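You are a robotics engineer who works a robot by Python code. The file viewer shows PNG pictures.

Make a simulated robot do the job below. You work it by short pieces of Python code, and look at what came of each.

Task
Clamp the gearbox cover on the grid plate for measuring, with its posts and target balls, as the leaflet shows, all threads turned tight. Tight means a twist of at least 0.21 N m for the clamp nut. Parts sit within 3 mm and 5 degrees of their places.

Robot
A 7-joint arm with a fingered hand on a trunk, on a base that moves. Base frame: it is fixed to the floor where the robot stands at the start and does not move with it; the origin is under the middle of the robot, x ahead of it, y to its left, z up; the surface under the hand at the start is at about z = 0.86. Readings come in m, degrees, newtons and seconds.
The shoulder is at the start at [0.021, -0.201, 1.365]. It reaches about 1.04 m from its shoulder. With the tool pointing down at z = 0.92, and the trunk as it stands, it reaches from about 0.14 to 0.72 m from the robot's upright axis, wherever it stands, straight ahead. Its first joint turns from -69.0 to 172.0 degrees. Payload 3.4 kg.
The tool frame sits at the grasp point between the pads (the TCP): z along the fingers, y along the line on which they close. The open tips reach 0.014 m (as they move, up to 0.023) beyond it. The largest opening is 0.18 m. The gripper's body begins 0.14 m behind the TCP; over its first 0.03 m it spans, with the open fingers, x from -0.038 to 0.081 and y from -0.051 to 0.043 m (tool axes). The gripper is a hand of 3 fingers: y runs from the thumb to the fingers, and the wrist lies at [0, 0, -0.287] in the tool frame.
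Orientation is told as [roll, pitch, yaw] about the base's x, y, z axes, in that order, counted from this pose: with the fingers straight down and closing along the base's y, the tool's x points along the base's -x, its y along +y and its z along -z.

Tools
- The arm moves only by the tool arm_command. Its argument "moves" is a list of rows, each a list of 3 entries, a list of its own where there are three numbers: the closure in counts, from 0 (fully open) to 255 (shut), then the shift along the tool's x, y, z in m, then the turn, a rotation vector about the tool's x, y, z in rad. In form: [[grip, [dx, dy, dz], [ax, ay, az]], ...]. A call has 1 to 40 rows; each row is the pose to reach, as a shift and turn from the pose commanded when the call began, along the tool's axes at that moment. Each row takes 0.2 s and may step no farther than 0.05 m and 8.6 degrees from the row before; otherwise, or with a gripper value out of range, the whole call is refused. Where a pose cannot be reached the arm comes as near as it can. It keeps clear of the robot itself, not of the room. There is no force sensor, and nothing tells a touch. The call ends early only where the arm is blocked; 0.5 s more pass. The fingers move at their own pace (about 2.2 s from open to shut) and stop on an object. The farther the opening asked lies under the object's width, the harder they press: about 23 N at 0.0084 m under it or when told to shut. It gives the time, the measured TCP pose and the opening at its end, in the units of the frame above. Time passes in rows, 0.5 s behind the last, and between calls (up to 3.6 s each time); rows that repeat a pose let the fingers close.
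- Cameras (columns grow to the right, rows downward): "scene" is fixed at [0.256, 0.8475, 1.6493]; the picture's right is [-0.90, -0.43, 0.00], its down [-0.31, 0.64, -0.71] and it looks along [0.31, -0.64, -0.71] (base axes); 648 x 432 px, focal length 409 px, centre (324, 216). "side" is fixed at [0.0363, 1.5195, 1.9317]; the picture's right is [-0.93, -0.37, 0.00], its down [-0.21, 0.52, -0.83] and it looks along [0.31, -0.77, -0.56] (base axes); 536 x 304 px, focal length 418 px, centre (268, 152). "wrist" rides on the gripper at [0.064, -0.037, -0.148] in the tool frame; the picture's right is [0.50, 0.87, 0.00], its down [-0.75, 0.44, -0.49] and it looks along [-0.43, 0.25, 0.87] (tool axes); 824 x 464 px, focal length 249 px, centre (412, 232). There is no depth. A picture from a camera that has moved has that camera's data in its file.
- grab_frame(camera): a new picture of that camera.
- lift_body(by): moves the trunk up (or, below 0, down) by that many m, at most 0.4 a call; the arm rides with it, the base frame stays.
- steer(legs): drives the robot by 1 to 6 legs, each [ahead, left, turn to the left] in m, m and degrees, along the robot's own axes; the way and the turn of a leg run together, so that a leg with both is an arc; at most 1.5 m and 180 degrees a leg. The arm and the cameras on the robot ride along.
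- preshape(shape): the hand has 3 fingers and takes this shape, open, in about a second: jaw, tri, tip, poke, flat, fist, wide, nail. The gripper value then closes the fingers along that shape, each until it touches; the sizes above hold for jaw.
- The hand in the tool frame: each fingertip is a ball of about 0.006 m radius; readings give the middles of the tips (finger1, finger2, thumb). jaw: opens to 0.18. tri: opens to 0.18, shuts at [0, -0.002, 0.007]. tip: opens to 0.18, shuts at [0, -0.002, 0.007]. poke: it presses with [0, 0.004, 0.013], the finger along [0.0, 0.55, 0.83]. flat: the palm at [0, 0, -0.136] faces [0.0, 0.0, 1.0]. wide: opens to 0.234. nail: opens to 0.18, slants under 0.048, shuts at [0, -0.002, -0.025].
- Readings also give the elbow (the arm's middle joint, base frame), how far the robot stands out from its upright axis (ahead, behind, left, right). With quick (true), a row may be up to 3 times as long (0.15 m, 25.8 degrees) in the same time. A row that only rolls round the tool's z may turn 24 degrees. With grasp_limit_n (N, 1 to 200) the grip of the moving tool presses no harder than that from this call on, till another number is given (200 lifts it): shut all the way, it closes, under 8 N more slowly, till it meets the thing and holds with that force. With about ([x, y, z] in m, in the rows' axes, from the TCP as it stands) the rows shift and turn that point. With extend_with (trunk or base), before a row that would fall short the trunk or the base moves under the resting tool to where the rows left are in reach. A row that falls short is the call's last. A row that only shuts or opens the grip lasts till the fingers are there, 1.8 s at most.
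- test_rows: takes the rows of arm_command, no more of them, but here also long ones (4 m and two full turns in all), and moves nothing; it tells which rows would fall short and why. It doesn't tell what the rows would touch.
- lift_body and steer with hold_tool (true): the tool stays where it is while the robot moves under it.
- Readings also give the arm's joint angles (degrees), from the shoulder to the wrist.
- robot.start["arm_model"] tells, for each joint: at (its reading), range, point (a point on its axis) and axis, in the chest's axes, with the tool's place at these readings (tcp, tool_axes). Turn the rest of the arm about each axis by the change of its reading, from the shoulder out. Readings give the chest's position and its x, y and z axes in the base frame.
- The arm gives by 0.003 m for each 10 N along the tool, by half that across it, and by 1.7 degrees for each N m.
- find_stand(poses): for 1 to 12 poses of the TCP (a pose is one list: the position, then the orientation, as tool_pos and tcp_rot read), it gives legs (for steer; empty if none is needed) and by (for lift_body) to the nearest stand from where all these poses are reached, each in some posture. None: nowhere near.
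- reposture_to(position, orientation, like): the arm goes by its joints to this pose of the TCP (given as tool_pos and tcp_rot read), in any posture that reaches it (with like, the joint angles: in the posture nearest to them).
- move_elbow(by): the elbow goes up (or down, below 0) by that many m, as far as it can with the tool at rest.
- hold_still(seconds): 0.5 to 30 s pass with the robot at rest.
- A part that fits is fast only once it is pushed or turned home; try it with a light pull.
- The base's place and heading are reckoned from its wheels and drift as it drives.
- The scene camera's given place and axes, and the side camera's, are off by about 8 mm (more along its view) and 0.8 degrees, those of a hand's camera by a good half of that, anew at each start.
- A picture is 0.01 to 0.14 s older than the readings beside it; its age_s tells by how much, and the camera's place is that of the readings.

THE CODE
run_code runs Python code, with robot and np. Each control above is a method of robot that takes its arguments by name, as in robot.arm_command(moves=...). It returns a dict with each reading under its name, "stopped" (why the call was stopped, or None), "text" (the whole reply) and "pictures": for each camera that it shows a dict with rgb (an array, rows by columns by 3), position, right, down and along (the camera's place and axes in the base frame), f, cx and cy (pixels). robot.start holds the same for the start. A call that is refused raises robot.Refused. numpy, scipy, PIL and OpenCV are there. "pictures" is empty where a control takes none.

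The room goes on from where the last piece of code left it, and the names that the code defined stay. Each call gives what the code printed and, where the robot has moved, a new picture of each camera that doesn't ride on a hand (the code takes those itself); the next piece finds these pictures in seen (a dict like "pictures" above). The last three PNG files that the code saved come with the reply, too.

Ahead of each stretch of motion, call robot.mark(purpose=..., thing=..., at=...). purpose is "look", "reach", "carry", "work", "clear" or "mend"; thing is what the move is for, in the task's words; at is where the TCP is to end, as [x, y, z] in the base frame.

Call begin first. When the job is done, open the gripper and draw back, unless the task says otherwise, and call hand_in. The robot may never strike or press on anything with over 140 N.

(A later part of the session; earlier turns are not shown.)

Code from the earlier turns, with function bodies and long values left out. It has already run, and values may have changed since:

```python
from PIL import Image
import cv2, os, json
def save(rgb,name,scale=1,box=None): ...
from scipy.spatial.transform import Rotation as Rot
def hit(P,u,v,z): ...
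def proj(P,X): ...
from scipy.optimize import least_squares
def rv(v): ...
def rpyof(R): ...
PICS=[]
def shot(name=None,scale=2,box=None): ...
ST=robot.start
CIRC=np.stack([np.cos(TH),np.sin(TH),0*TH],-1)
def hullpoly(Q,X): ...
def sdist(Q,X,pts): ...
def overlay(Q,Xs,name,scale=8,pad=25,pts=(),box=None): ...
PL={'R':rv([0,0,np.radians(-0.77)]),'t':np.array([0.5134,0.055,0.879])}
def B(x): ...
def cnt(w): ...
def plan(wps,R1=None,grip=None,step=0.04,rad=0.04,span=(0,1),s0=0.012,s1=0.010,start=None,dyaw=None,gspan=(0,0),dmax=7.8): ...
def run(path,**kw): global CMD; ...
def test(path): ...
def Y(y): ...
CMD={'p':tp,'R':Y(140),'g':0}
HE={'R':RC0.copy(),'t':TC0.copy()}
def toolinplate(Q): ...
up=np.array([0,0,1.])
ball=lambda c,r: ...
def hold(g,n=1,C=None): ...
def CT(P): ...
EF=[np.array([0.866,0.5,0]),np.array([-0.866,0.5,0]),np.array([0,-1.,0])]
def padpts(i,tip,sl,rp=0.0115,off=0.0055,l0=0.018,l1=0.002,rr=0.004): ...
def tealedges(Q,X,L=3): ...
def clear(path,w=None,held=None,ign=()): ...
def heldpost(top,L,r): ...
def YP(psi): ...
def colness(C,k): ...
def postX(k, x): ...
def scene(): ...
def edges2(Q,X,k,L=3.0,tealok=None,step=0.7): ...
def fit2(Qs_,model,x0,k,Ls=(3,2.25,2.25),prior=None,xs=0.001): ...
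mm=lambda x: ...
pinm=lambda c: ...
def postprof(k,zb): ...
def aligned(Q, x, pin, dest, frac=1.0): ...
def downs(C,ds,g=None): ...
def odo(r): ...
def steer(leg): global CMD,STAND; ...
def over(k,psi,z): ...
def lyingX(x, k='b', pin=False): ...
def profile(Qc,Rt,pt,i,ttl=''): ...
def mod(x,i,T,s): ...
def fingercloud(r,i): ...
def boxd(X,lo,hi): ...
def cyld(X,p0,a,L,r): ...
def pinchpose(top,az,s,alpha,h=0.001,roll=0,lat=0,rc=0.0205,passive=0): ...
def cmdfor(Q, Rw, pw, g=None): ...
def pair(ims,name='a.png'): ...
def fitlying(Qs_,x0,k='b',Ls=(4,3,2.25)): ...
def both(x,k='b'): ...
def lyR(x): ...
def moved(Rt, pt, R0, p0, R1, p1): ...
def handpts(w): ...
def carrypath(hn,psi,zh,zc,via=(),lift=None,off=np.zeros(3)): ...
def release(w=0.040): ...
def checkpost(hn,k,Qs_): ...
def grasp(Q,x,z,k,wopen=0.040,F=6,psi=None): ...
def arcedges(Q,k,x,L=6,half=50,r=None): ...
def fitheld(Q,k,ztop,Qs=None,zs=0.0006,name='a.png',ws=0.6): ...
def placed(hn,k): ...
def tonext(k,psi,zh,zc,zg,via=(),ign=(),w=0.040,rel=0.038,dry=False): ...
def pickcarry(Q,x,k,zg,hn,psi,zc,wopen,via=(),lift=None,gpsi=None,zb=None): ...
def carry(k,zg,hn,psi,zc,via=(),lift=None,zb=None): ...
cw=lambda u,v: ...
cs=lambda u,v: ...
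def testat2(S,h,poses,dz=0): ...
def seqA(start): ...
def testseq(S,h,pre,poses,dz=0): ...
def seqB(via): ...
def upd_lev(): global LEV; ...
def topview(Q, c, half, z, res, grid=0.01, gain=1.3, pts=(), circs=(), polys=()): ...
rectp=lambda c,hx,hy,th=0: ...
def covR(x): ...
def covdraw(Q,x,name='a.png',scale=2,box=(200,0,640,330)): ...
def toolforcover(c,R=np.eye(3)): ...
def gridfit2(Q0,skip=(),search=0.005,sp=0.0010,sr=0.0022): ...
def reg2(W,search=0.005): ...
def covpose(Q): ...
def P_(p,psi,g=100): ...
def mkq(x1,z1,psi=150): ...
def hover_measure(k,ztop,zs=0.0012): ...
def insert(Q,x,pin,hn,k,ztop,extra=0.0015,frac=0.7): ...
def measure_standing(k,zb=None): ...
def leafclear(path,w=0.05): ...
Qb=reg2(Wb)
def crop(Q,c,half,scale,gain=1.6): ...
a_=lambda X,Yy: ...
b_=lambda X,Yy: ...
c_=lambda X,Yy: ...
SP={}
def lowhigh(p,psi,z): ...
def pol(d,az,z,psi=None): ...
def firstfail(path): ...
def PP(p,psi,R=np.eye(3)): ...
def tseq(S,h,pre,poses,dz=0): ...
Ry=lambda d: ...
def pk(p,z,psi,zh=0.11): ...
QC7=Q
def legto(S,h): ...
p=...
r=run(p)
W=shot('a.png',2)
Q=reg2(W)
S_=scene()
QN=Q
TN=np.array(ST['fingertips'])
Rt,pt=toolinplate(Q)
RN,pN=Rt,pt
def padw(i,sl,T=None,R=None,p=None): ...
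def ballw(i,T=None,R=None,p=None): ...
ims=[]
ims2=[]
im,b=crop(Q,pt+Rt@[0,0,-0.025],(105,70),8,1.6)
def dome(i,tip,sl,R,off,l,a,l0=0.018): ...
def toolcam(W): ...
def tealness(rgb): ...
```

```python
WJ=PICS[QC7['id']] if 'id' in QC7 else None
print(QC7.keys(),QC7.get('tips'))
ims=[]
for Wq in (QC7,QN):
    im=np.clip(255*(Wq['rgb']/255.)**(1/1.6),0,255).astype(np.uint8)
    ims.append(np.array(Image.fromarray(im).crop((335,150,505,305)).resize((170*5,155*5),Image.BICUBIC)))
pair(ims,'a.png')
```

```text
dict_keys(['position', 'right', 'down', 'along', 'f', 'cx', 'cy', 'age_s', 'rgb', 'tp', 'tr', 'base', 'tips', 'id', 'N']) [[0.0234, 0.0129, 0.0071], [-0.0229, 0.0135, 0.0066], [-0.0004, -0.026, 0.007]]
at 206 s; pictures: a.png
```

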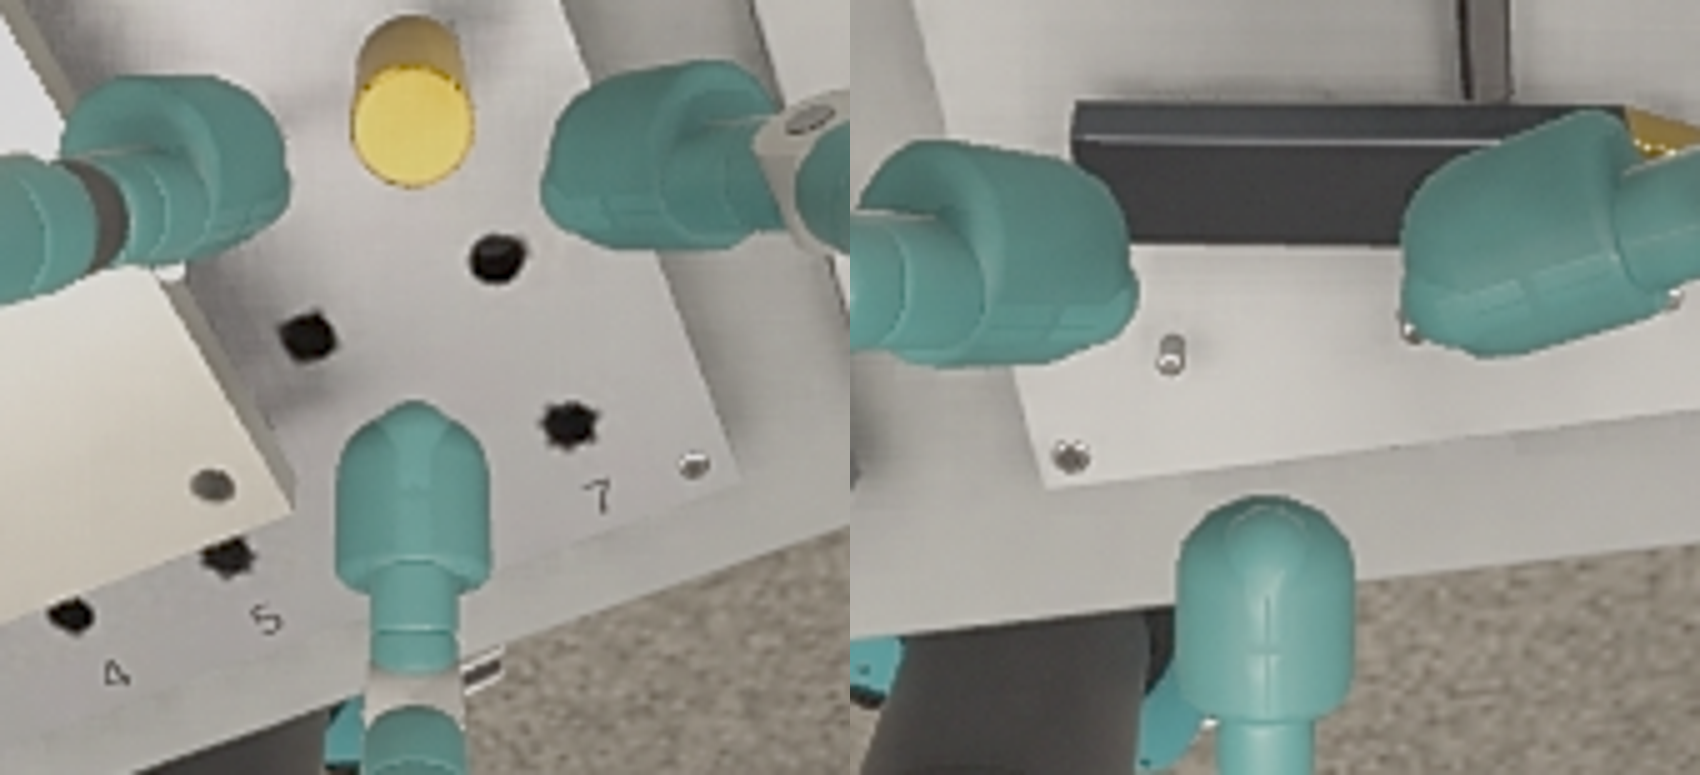

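```python
def tealpts(W,box,K=4):
    t=tealness(W['rgb'])[box[1]:box[3],box[0]:box[2]].astype(np.float32)
    c=W['rgb'].astype(np.float32)[box[1]:box[3],box[0]:box[2]];g=c[...,1]-c[...,0]
    gu=cv2.resize(g,None,fx=K,fy=K,interpolation=cv2.INTER_CUBIC)
    loc=cv2.dilate(gu,np.ones((4*K+1,4*K+1)));m=((gu>0.5*(loc-3))&(loc>18)).astype(np.uint8)
    m=cv2.morphologyEx(m,cv2.MORPH_CLOSE,np.ones((9,9)))
    cs,_=cv2.findContours(m,cv2.RETR_EXTERNAL,cv2.CHAIN_APPROX_NONE)
    return np.vstack([c[::3,0,:] for c in cs if len(c)>100]).astype(float)/K+0.5/K+box[:2]
views=[(toolcam(QC7),np.array(QC7['tips']),[35,35,27]),(toolcam(QN),TN,[67,67,50])]
data=[]
for C,T,sl in views:
    E=tealpts(C,(330,150,510,310))
    for i in range(3):
        X=dome(i,T[i],np.radians(sl[i]),0.0117,0.0057,0.005,0.010)
        d=np.minimum(sdist(C,X,E),sdist(C,ball(T[i],0.0055),E));t=proj(C,T[i]);back=proj(C,X[:36].mean(0));dirn=(t-back)/np.linalg.norm(t-back)
        m=(np.abs(d)<4)&((E-back)@dirn>2);data.append((C,T[i],i,E[m],sl[i]))
def mod(x,j):
    C,T,i,E,sl=data[j];tip=T+x[11+3*j:14+3*j]*0.001
    return dome(i,tip,np.radians(sl+x[5+j]),*(x[:4]*0.001)),ball(tip,x[4]*0.001)
def f(x):
    r=[]
    for j,(C,T,i,E,sl) in enumerate(data):
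        D,Bl=mod(x,j);r.append(np.minimum(sdist(C,D,E),sdist(C,Bl,E)))
    return np.concatenate(r+[x[11:]*2.0,x[5:11]*0.15])
s=least_squares(f,np.r_[11.7,5.7,5,10,5.5,np.zeros(24)],loss='soft_l1',f_scale=0.3,diff_step=None,jac='3-point')
xd=s.x;print(np.round(xd[:5],2),np.round(xd[5:11]+[d[4] for d in data],1),np.round(xd[11:].reshape(6,3),2),np.median(np.abs(s.fun)))
pair([overlay(views[v][0],[X for j in range(3*v,3*v+3) for X in mod(xd,j)],None,5,box=(335,150,505,305)) for v in (0,1)],'a.png')
R_,off_,l_,a_d,rb_=xd[:5]
for sl in (25,30,35,40,50,67):
    D=dome(2,np.zeros(3),np.radians(sl),*(xd[:4]*0.001))*1000;k=np.argmax(D[:,1]);print(sl,'ball height',round(D[:,2].max(),1),'dome reach',round(D[k,1],1),'at height',round(D[:,2].max()-D[k,2],1))
```

```text
[11.43  5.68  3.46  9.67  5.86] [39.5 37.9 26.5 70.6 64.6 42.7] [[-0.12  1.16 -0.02]
 [ 0.04  0.71  0.24]
 [ 0.39  0.28  0.75]
 [ 0.91  0.87 -1.08]
 [ 0.8   0.68 -0.03]
 [ 0.93 -0.19 -0.16]] 0.1406487560426406
25 ball height 9.2 dome reach 4.5 at height 11.7
30 ball height 10.0 dome reach 4.3 at height 11.1
35 ball height 10.7 dome reach 4.2 at height 12.2
40 ball height 11.4 dome reach 4.1 at height 11.6
50 ball height 12.9 dome reach 4.1 at height 12.0
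67 ball height 15.1 dome reach 4.5 at height 11.8
at 206 s; pictures: a.png
```

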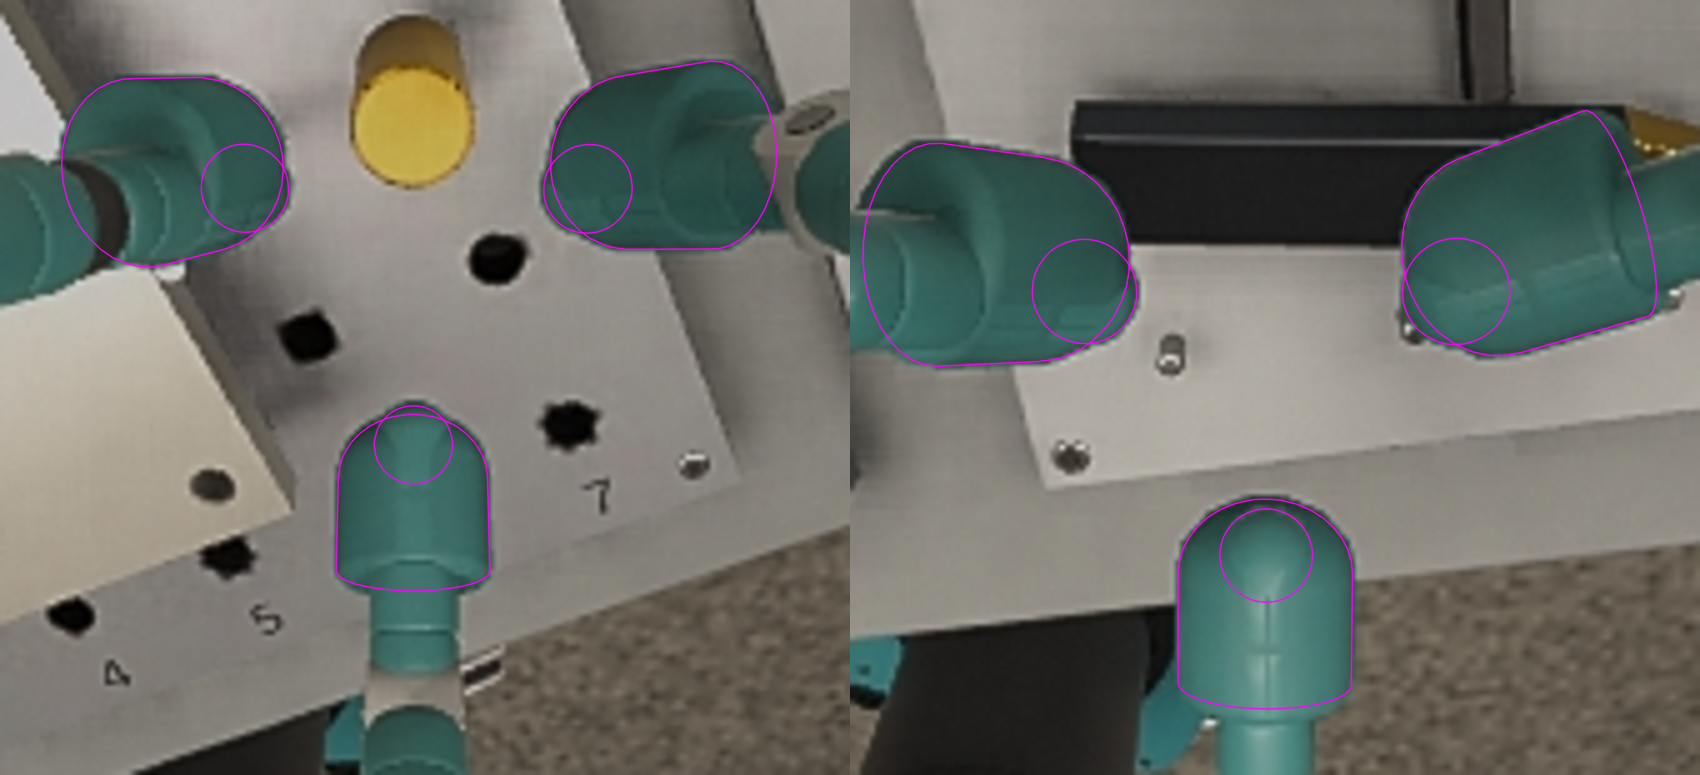

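```python
SD={'tail':-0.0615,'joint':0.030,'tip':0.0505,'w':0.012,'wn':0.005,'t':0.010}
def strappts():
    # strap frame: origin in the hole on the top face, x to the nose, z up
    o=[(SD['tail'],SD['w']),(SD['joint'],SD['w']),(SD['tip'],SD['wn']),(SD['tip'],-SD['wn']),(SD['joint'],-SD['w']),(SD['tail'],-SD['w'])]
    return np.array([[a,b,z] for z in (0,-SD['t']) for a,b in o])
M={'hole':[0,0,0],'joint top near':[.030,.0117,-.0003],'joint bot near':[.030,.012,-.010],'joint top far':[.030,-.012,0],'nose top near':[.0505,.005,-.0003],'nose bot near':[.0505,.005,-.010],'nose top far':[.0505,-.005,0],'tail top near':[-.0612,.0117,-.0003],'tail bot near':[-.0615,.012,-.010]}
A_=np.array(list(M.values()));B_=np.array([SP[k] for k in M]);Rs,_=Rot.align_vectors(B_-B_.mean(0),A_-A_.mean(0));Rs=Rs.as_matrix();ts=B_.mean(0)-Rs@A_.mean(0)
print(np.round((A_@Rs.T+ts-B_)*1000,1),Rot.from_matrix(Rs).as_euler('xyz',degrees=True),ts*1000,'lowest',(strappts()@Rs.T+ts)[:,2].min())
def strapdraw(Q,R,t,scale=6,pad=15,extra=(),gam=1.6,box=None):
    X=strappts()@R.T+t;uv=proj(Q,X)
    if box is None: box=(int(max(0,uv[:,0].min()-pad)),int(max(0,uv[:,1].min()-pad)),int(min(2*Q['cx'],uv[:,0].max()+pad)),int(min(2*Q['cy'],uv[:,1].max()+pad)))
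    im=np.array(Image.fromarray(np.clip(255*(Q['rgb']/255.)**(1/gam),0,255).astype(np.uint8)).crop(box).resize(((box[2]-box[0])*scale,(box[3]-box[1])*scale),Image.BICUBIC))
    def ln(P,cl=False,col=(255,0,255)): cv2.polylines(im,[np.round(((proj(Q,P)-box[:2])*scale-0.5)*16).astype(np.int32)],cl,col,1,cv2.LINE_AA,4)
    ln(X[:6],True);ln(X[[1,4]]);ln((CIRC*0.0052)@R.T+t,True)
    p=(hullpoly(Q,X)-box[:2])*scale-0.5;cv2.polylines(im,[np.round(p*16).astype(np.int32)],True,(255,0,255),1,cv2.LINE_AA,4)
    for P in extra: ln(P,True,(0,255,255))
    return im
S1=(Rs,ts)
pair([strapdraw(QN,Rs,ts),strapdraw(Qb,Rs,ts)],'a.png')
# tray height and pins
print([hit(QN,*uv,-0.0055) for uv in ((312+697/8,157+523/8),(312+1083/8,157+472/8),(312+1500/8,157+425/8))])
```

```text
[[-0.4 -0.4 -0.6]
 [ 0.1 -0.5 -0.1]
 [ 0.3 -0.1  0.5]
 [-0.5  0.4  0.3]
 [ 0.1  0.2 -0.2]
 [ 0.5  0.8 -0.2]
 [ 0.1  0.7  0.2]
 [-0.1 -0.6  0.1]
 [-0.1 -0.5 -0. ]] [ 22.9137  -0.4074 -98.5367] [ -82.2526 -310.0965   -0.585 ] lowest -0.01490495929743288
[array([-0.1094, -0.2582, -0.0055]), array([-0.1094, -0.3034, -0.0055]), array([-0.1103, -0.3507, -0.0055])]
at 206 s; pictures: none, as the robot has not moved
```

```python
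pair([strapdraw(QN,Rs,ts,5,10),strapdraw(Qb,Rs,ts,5,10)],'a.png')
def strapgrip(Rs,ts,sg,lean,single,side,zs,tipz=-0.025,r=0.0227,h=-0.004):
    # single finger on the strap's side (+1 = strap's +y); lean about the strap's axis from upright
    ax=Rs[:,0]*[1,1,0];ax/=np.linalg.norm(ax);lat=np.cross(up,ax)*side
    psi=np.degrees(np.arctan2(lat[1],lat[0]))-[150,30,-90][single]
    R=rv(ax*np.radians(lean))@Y(psi)
    c=ts+Rs@[sg,0,h];loc=EF[single]*r*0.25+up*tipz
    p=c-R@loc
    return R,p,(psi+180)%360-180
R1,p1,psi=strapgrip(Rs,ts,-0.030,15,1,-1,0)
for rr_ in (0.0238,0.028):
    T=p1+(np.array(EF)*rr_+up*-0.025)@R1.T;print(np.round(T*1000,1),'\n strap frame',np.round((T-ts)@Rs*1000,1))
print(psi,p1,rpyof(R1))
```

```text
[[ -62.5 -303.6    0.1]
 [ -93.6 -278.1   -9.2]
 [ -56.4 -262.8    0.1]] 
 strap frame [[ -9.4  17.3  -6.6]
 [-30.  -18.   -1.5]
 [-50.6  17.5  -6.3]]
[[ -61.1 -307.5    0.6]
 [ -97.6 -277.5  -10.3]
 [ -53.9 -259.5    0.6]] 
 strap frame [[ -5.7  19.4  -6.9]
 [-30.  -22.1  -0.9]
 [-54.2  19.6  -6.6]]
141.46334685796273 [-0.0644 -0.2825 -0.0272] [ -7.6307  12.9525 140.5959]
at 206 s; pictures: a.png
```

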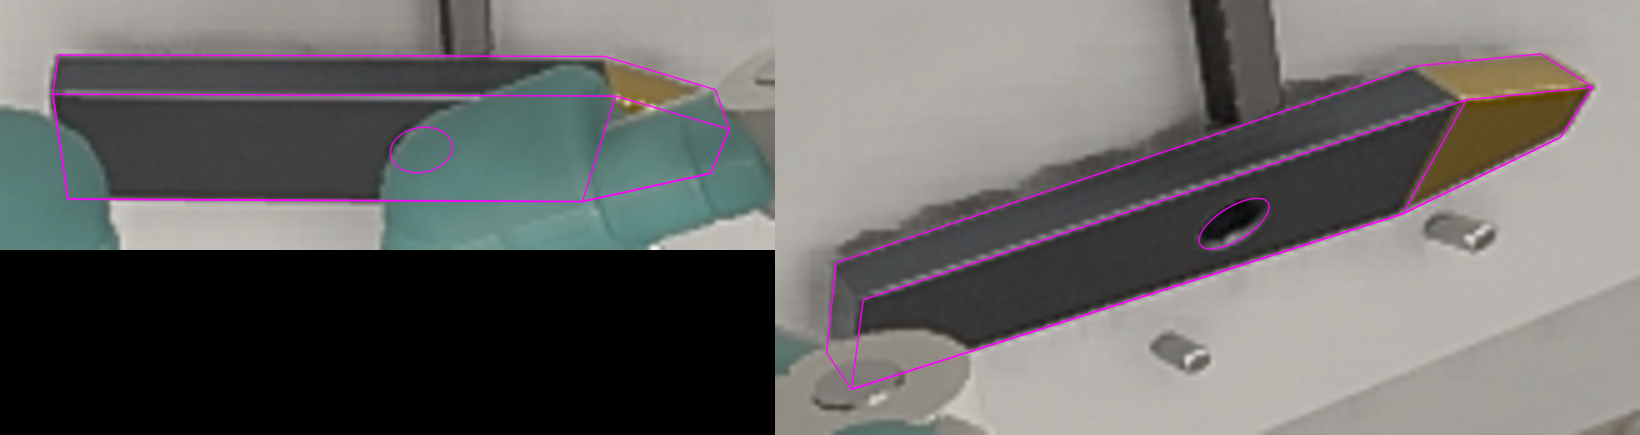

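```python
R1,p1,psi=strapgrip(Rs,ts,-0.029,15,1,-1,0,r=0.0238)
p1=p1+Rs@[0,0.001,0]
axz=R1[:,2]
A=cmdfor(QN,R1,p1-axz*0.0075)
pre_=A['p']-PL['R']@axz*0.03
p=plan([pre_,A['p']],A['R'],cnt(0.045),step=0.016,s0=0.012,s1=0.004,span=(0,0.6),gspan=(0,0.01),rad=0.02)
print(len(p),test(p),clear(p,0.06))
robot.mark(purpose='reach',thing='clamp strap',at=[float(a) for a in B(p1)])
r=run(p);print(r['fingertips'])
W=shot('a.png',2);Q=reg2(W);Rt,pt=toolinplate(Q);T=pt+np.array(r['fingertips'])@Rt.T
print(np.round(T*1000,1),np.round((T-ts)@Rs*1000,1))
save(strapdraw(Q,Rs,ts,6,40),'b.png')
```

```text
clearance mm {'C7': 63, 'C6': 116, 'small': 184, 'boss': 193}
6 every row is in reach
fingertips at the last pose, as now bent (base frame): [[0.457, -0.246, 0.89], [0.425, -0.22, 0.881], [0.463, -0.205, 0.889]] 0.06326110427390819
t 207.3 pos [0.4547, -0.2247, 0.8631] rot [-7.5, 13.1, 140.1] w 0.0451 q [24.8, 114.2, -117.6, 135.9, -15.4, -37.9, -81.6] stopped None
  rows 6 read-cmd mm [-3.1 -0.8 -0.7] deg [-0.18  0.59 -0.41]
[[0.0246, 0.0148, -0.025], [-0.0254, 0.0132, -0.0253], [0.0009, -0.0298, -0.0256]]
holes ['A5', 'D6', 'D7'] rms 0.09 shift mm [-0.6 -1.2 -0.9]
tool in plate mm [ -66.51 -284.4   -19.36] cmd [ -62.81 -281.65  -18.56] rpy [ -7.41  13.03 140.52]
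[[ -63.4 -310.2    8.5]
 [-100.1 -277.9   -2.3]
 [ -54.2 -260.5    9.3]] [[ -2.7  20.7   1.1]
 [-29.2 -21.2   7.3]
 [-53.1  22.7   1.5]]
at 207 s; pictures: scene, side, a.png, b.png
```

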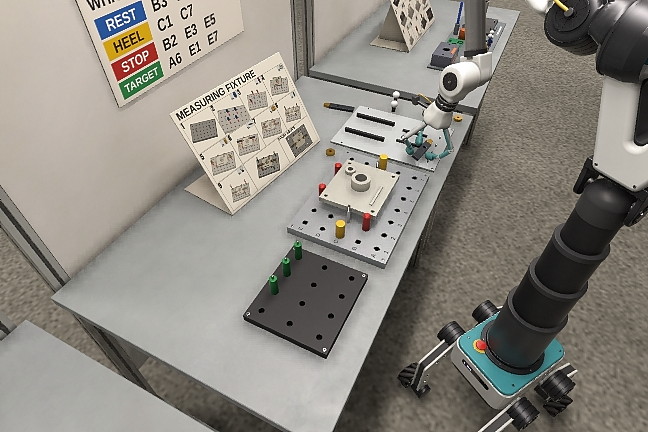

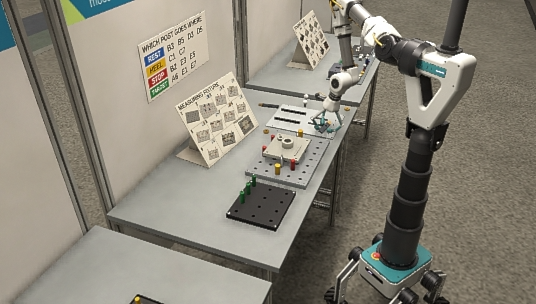

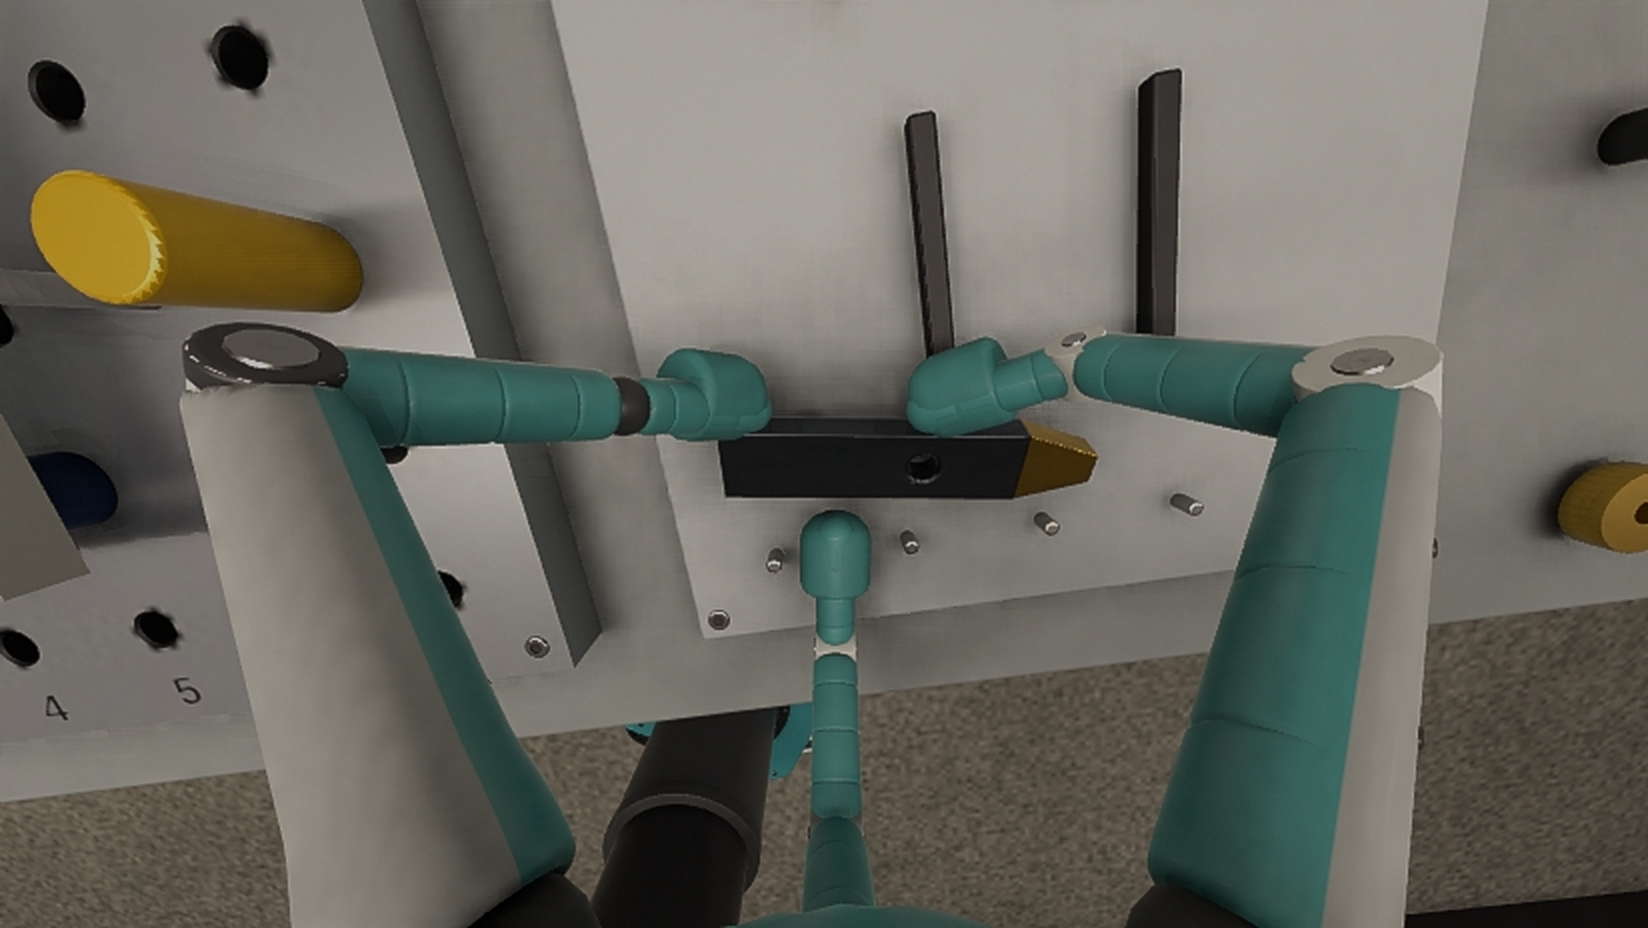

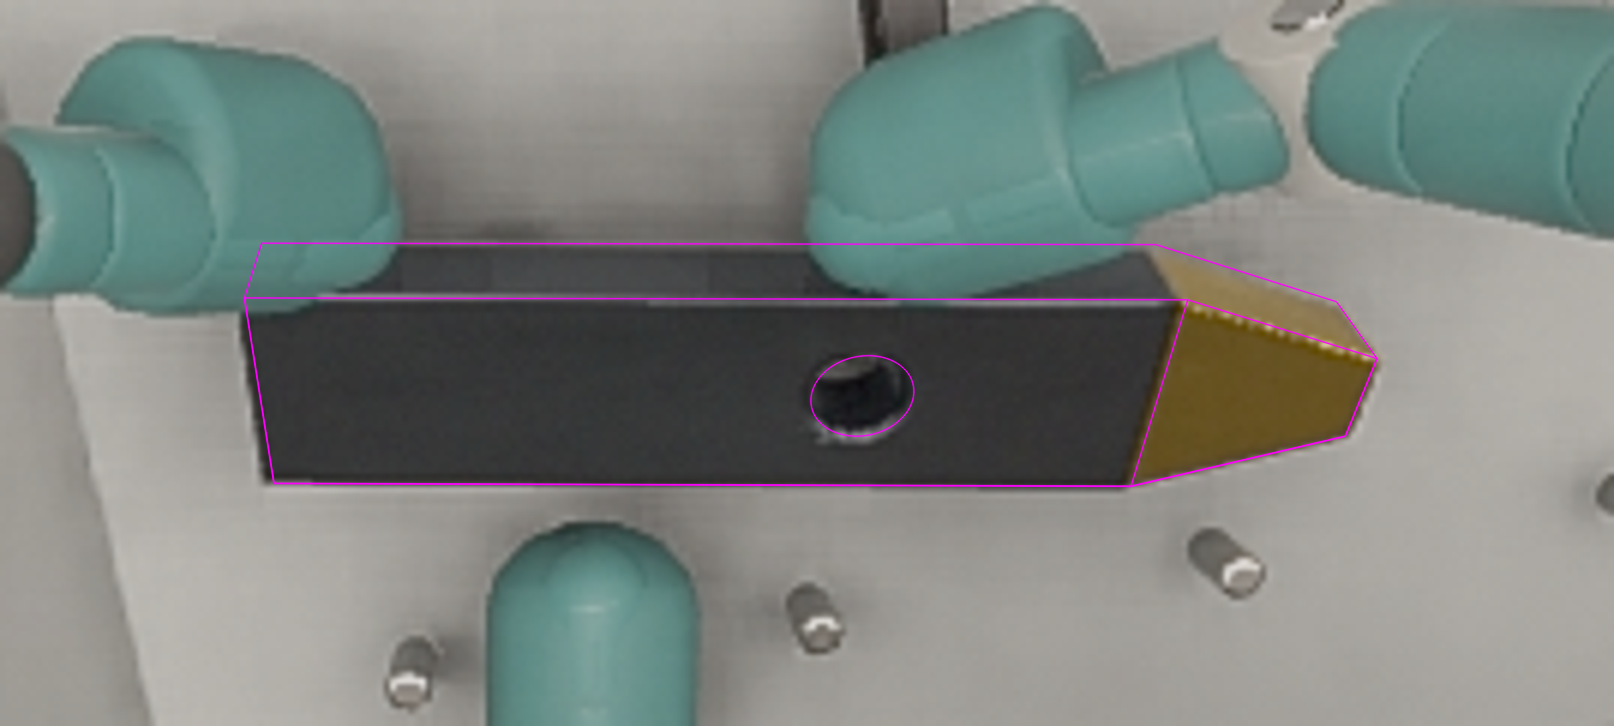

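```python
d=Rs@[-0.0008,0.0003,0];d=d+Rs[:,2]*((-0.0092-T[1,2]-d[2])/Rs[2,2]);print(d*1000)
A=cmdfor(Q,Rt,pt+d)
p=plan([A['p']],A['R'],step=0.004,s0=0.004,s1=0.002);print(len(p),test(p).split('\n')[0])
r=run(p);print(r['fingertips'])
W=shot();Q=reg2(W);Rt,pt=toolinplate(Q);T=pt+np.array(r['fingertips'])@Rt.T
print(np.round(T*1000,1),np.round((T-ts)@Rs*1000,1))
save(strapdraw(Q,Rs,ts,6,40),'b.png')
S_=scene();im,b=crop(S_,ts,(35,25),14,1.2);save(im,'c.png')
```

```text
[ 3.3135  0.262  -6.895 ]
3 every row is in reach
t 208.4 pos [0.4569, -0.2236, 0.8577] rot [-7.5, 12.8, 140.2] w 0.0451 q [24.8, 113.2, -117.3, 134.8, -14.9, -37.4, -81.5] stopped None
  rows 3 read-cmd mm [-4.2  0.   0.8] deg [ 0.01  0.82 -0.3 ]
[[0.0246, 0.0148, -0.025], [-0.0242, 0.0143, -0.0256], [0.0009, -0.0298, -0.0256]]
holes ['A5', 'D7'] rms 0.01 shift mm [-0.  -1.6 -0.9]
tool in plate mm [ -63.48 -283.69  -26.16] cmd [ -59.5  -281.39  -25.46] rpy [ -7.44  12.78 140.6 ]
[[ -60.2 -309.6    1.6]
 [ -96.8 -278.9   -8.6]
 [ -51.1 -259.9    2.6]] [[ -3.8  20.8  -6.4]
 [-28.7 -20.6   0.3]
 [-54.3  22.8  -5.8]]
at 208 s; pictures: scene, side, b.png, c.png
```

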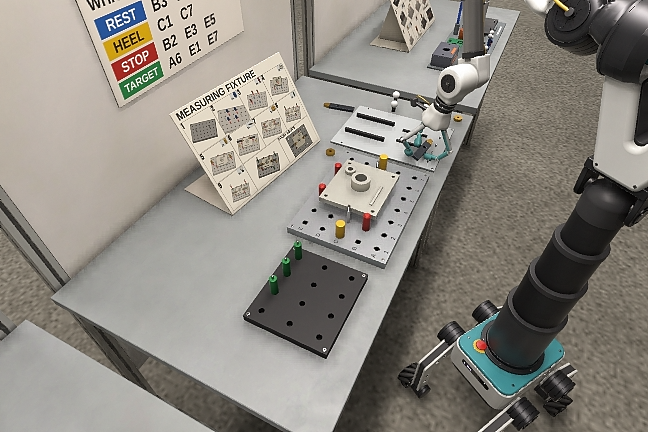

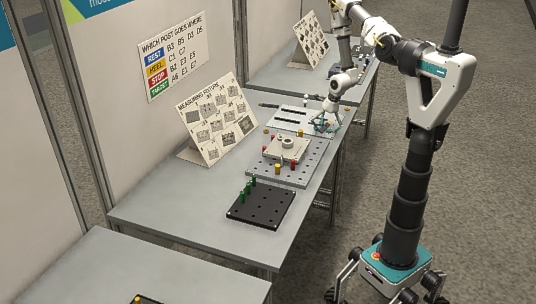

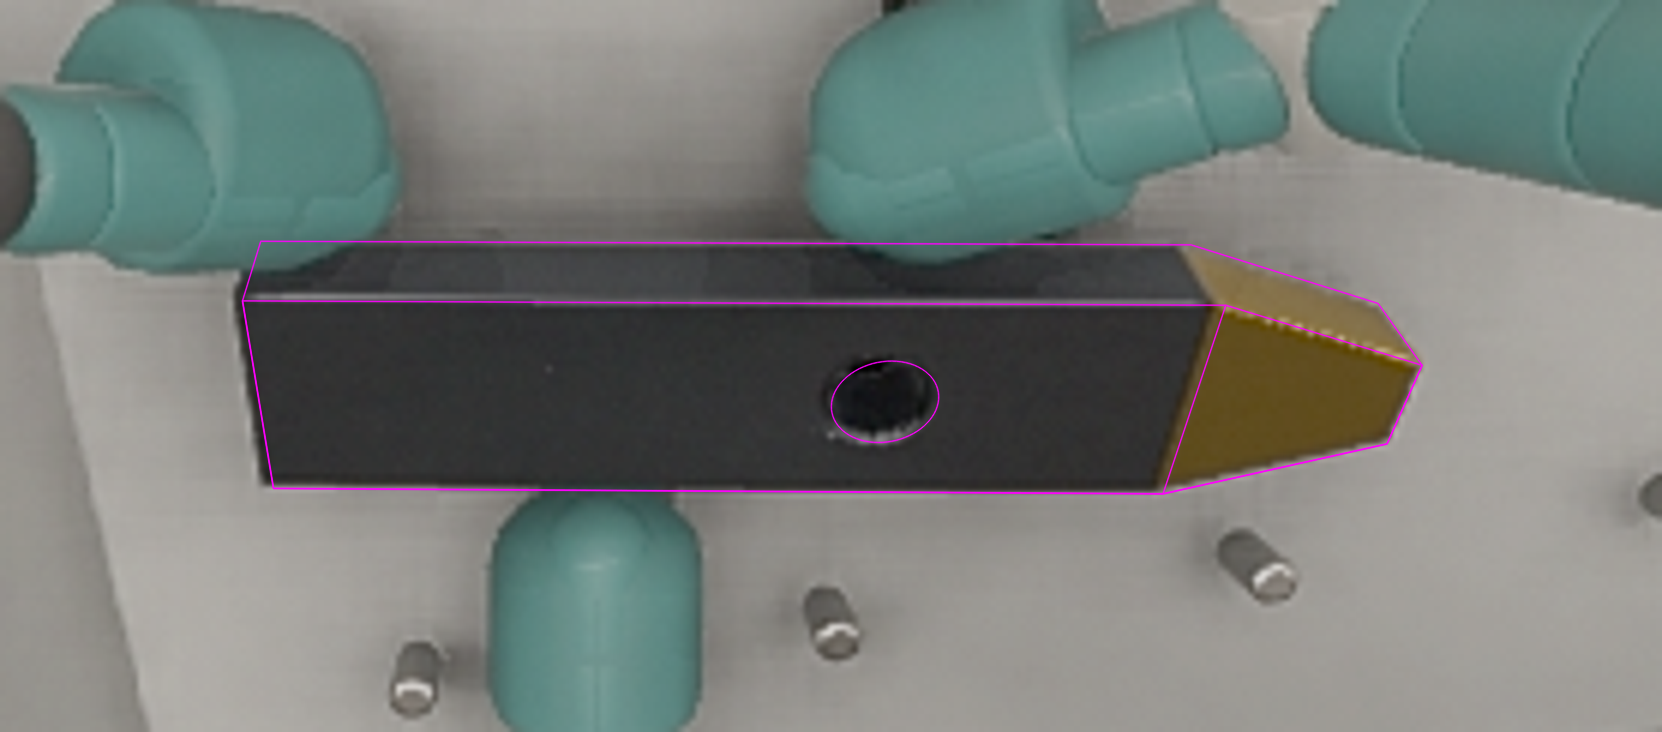

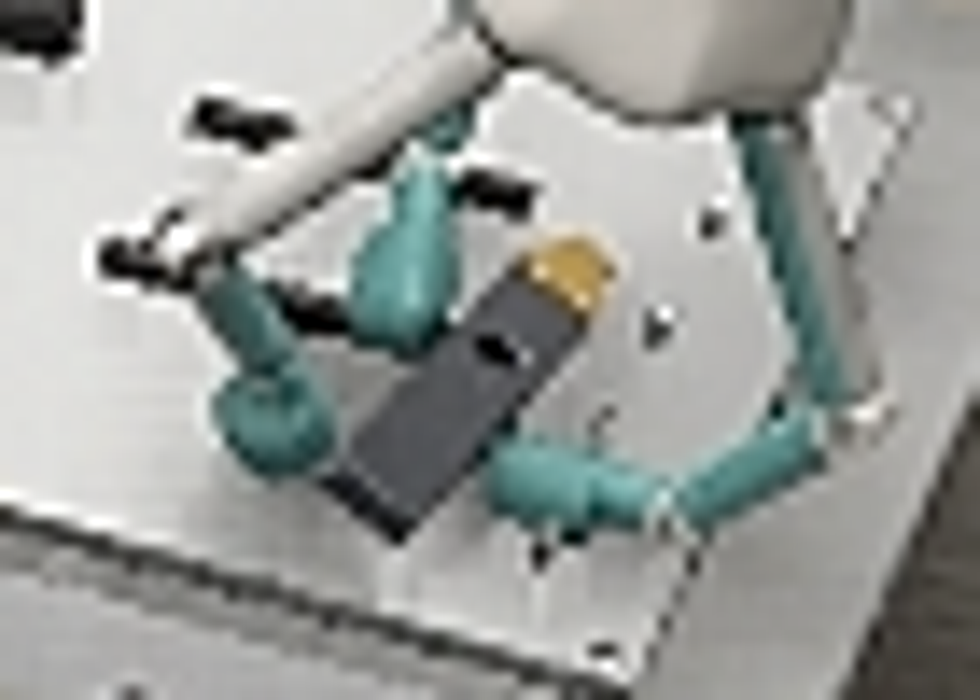

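```python
r=run(hold(255),grasp_limit_n=12);print(r['fingertips'])
W=shot();Q=reg2(W);Rt,pt=toolinplate(Q);T=pt+np.array(r['fingertips'])@Rt.T
print(np.round(T*1000,1),np.round((T-ts)@Rs*1000,1))
save(strapdraw(Q,Rs,ts,6,40),'b.png')
S_=scene();save(strapdraw(S_,Rs,ts,14,20,gam=1.2),'c.png')
```

```text
t 209.7 pos [0.4576, -0.2246, 0.8571] rot [-7.6, 12.8, 140.2] w 0.0229 q [24.8, 113.3, -117.1, 134.7, -14.8, -37.3, -81.5] stopped None
  rows 1 read-cmd mm [-3.5 -1.   0.2] deg [ 0.08  0.76 -0.28]
[[0.0154, 0.009, -0.0251], [-0.0226, 0.0139, -0.0259], [-0.0001, -0.0146, -0.0241]]
holes ['A5', 'A6', 'B6', 'D7'] rms 0.06 shift mm [ 0.4 -0.7 -1.2]
tool in plate mm [ -62.18 -283.65  -25.9 ] cmd [ -59.5  -281.39  -25.46] rpy [ -7.47  12.89 140.53]
[[ -62.4 -299.2    0.7]
 [ -94.2 -279.5   -7.7]
 [ -59.5 -271.2   -0.8]] [[-13.7  17.1  -5.8]
 [-28.5 -17.7   0. ]
 [-41.9  15.5  -6.4]]
at 210 s; pictures: scene, side, b.png, c.png
```

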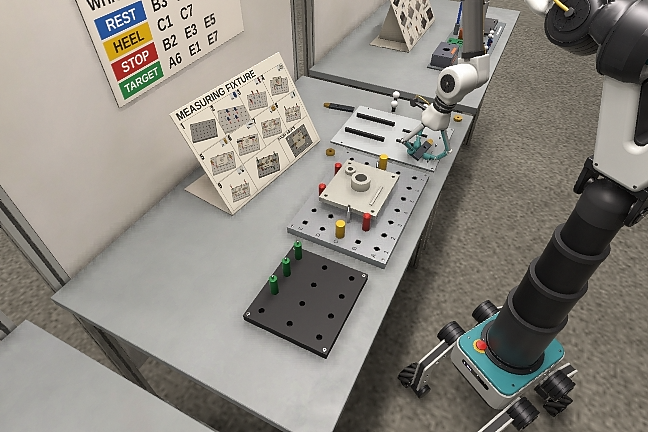

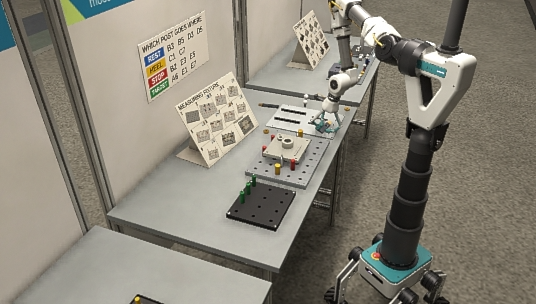

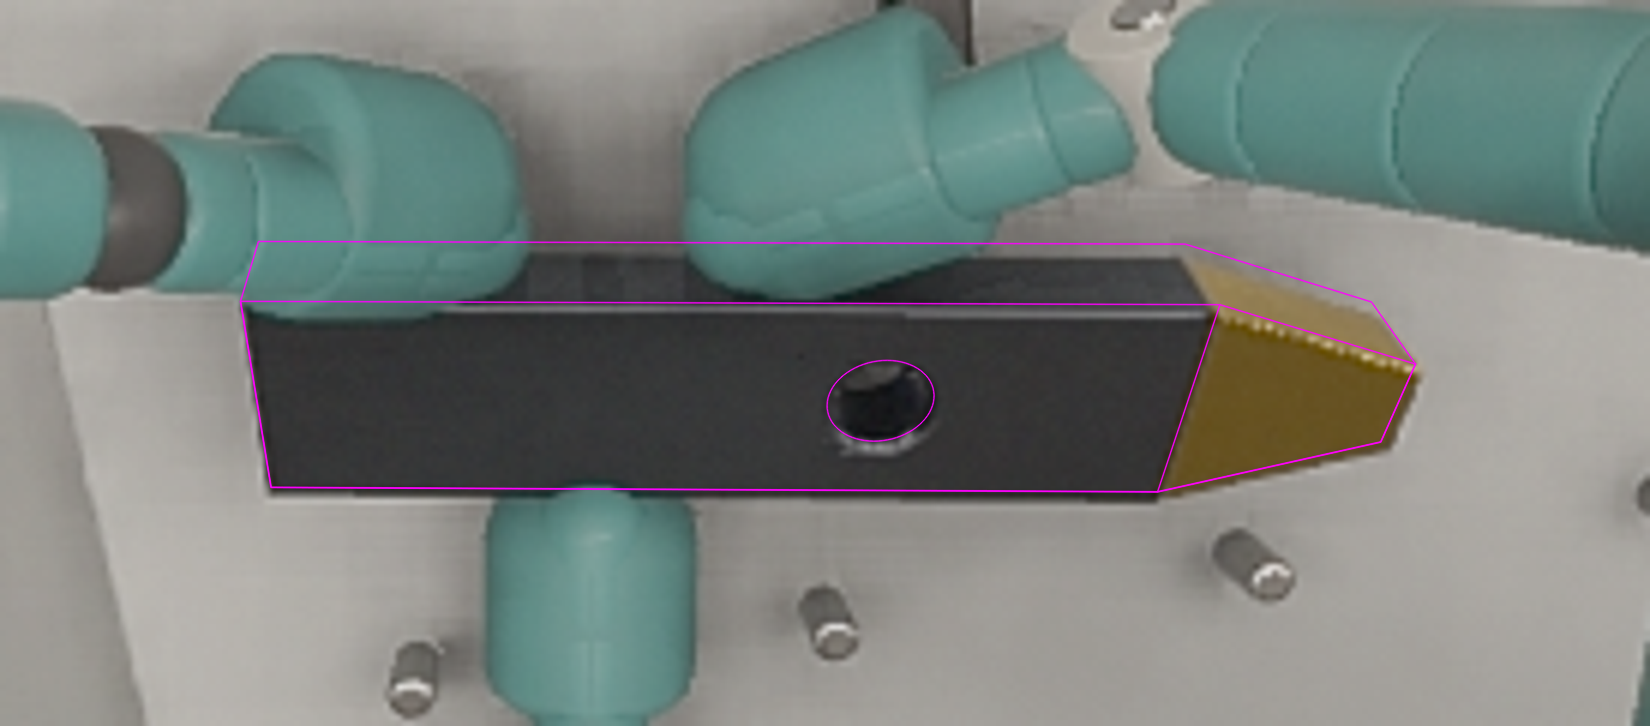

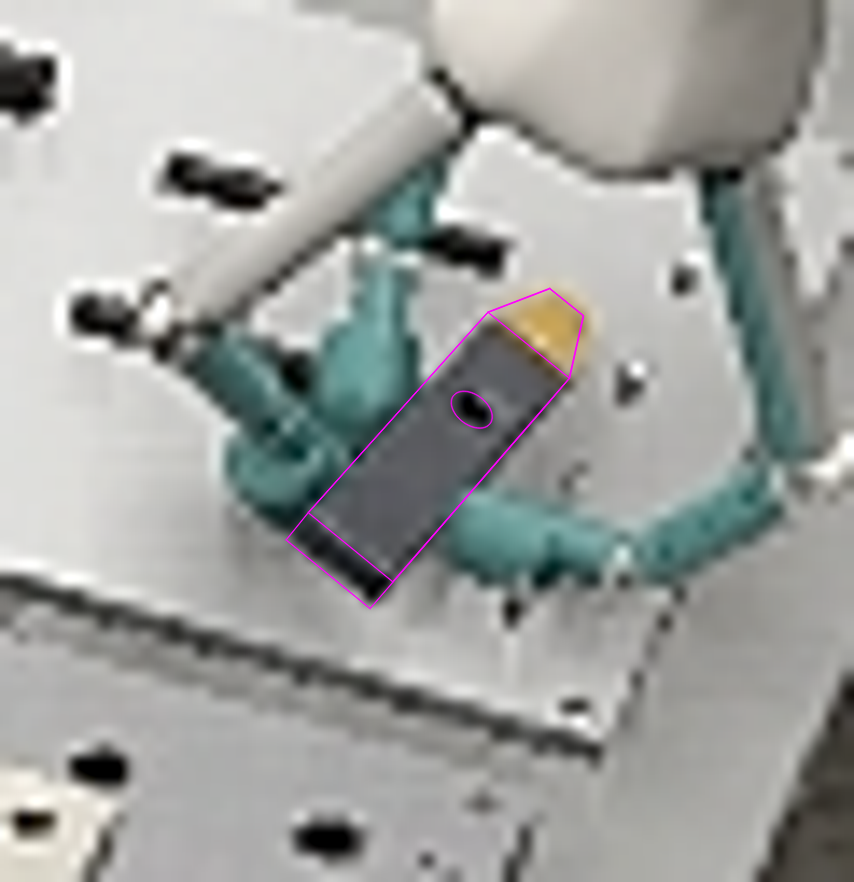

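```python
robot.mark(purpose='carry',thing='clamp strap',at=[float(a) for a in B([0,0.128,0.025])])
p=downs(CMD,[-0.004,-0.011,-0.020,-0.030]);print(test(p).split('\n')[0])
Rt0,pt0=Rt,pt
r=run(p);print(r['fingertips'])
W=shot();Q=reg2(W);Rt,pt=toolinplate(Q)
Rh_,th_=Rt0.T@Rs,Rt0.T@(ts-pt0)
save(strapdraw(Q,Rt@Rh_,pt+Rt@th_,6,40),'b.png')
S_=scene();save(strapdraw(S_,Rt@Rh_,pt+Rt@th_,14,20,gam=1.2),'c.png')
```

```text
every row is in reach
t 211.1 pos [0.4579, -0.2246, 0.8858] rot [-7.5, 13.1, 140.1] w 0.0114 q [22.6, 118.3, -114.7, 138.4, -14.1, -36.0, -83.1] stopped None
  rows 4 read-cmd mm [-3.2 -1.  -1.1] deg [-0.18  0.59 -0.41]
[[0.0088, 0.0051, -0.0282], [-0.0158, 0.0087, -0.0278], [0.0004, -0.0039, -0.0278]]
holes ['A4', 'A5', 'D6', 'D7'] rms 0.13 shift mm [ 0.2 -1.4  0.3]
tool in plate mm [ -62.6  -283.96    4.06] cmd [ -59.5  -281.39    4.54] rpy [ -7.35  13.04 140.57]
at 211 s; pictures: scene, side, b.png, c.png
```

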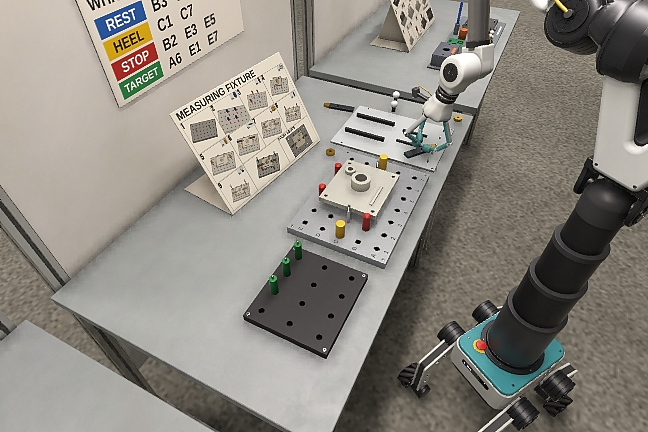

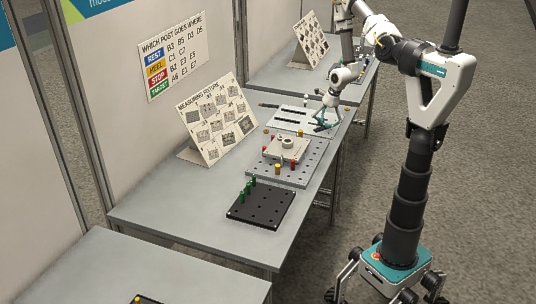

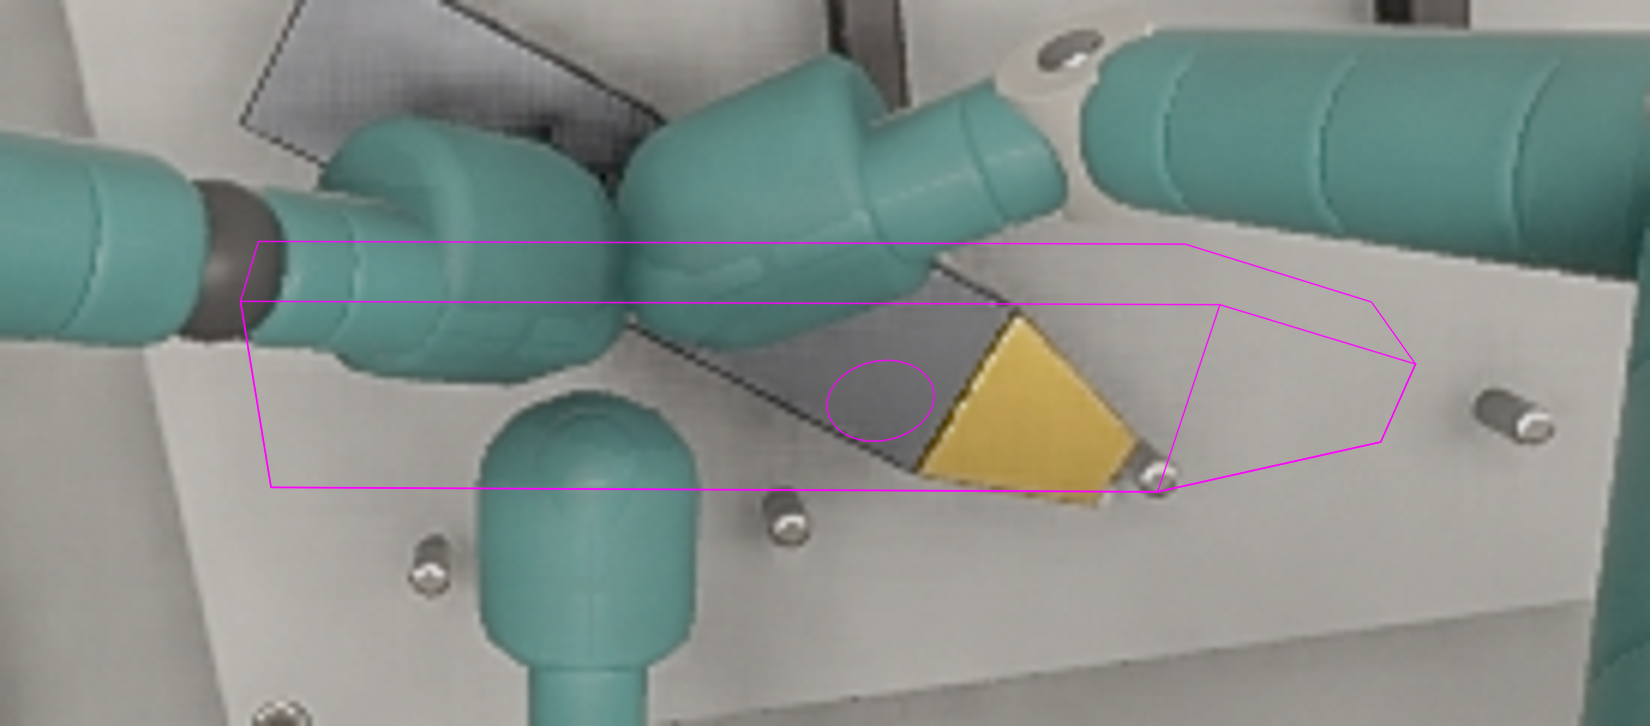

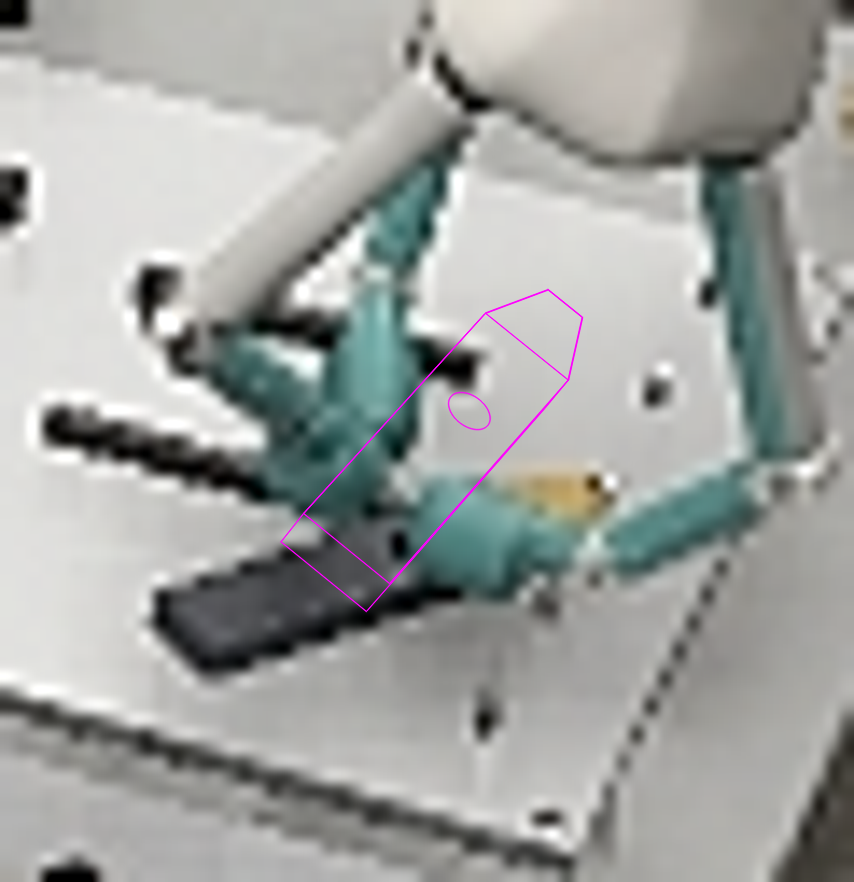

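```python
QD=Q;SD_=S_
im,b=crop(Q,[-0.07,-0.30,-0.005],(110,80),7,1.5);print(b);save(im,'a.png')
save(topview(Q,(-0.06,-0.30),(0.075,0.09),-0.005,0.00015,gain=1.3),'b.png')
```

```text
(330, 134, 550, 294)
at 211 s; pictures: a.png, b.png
```

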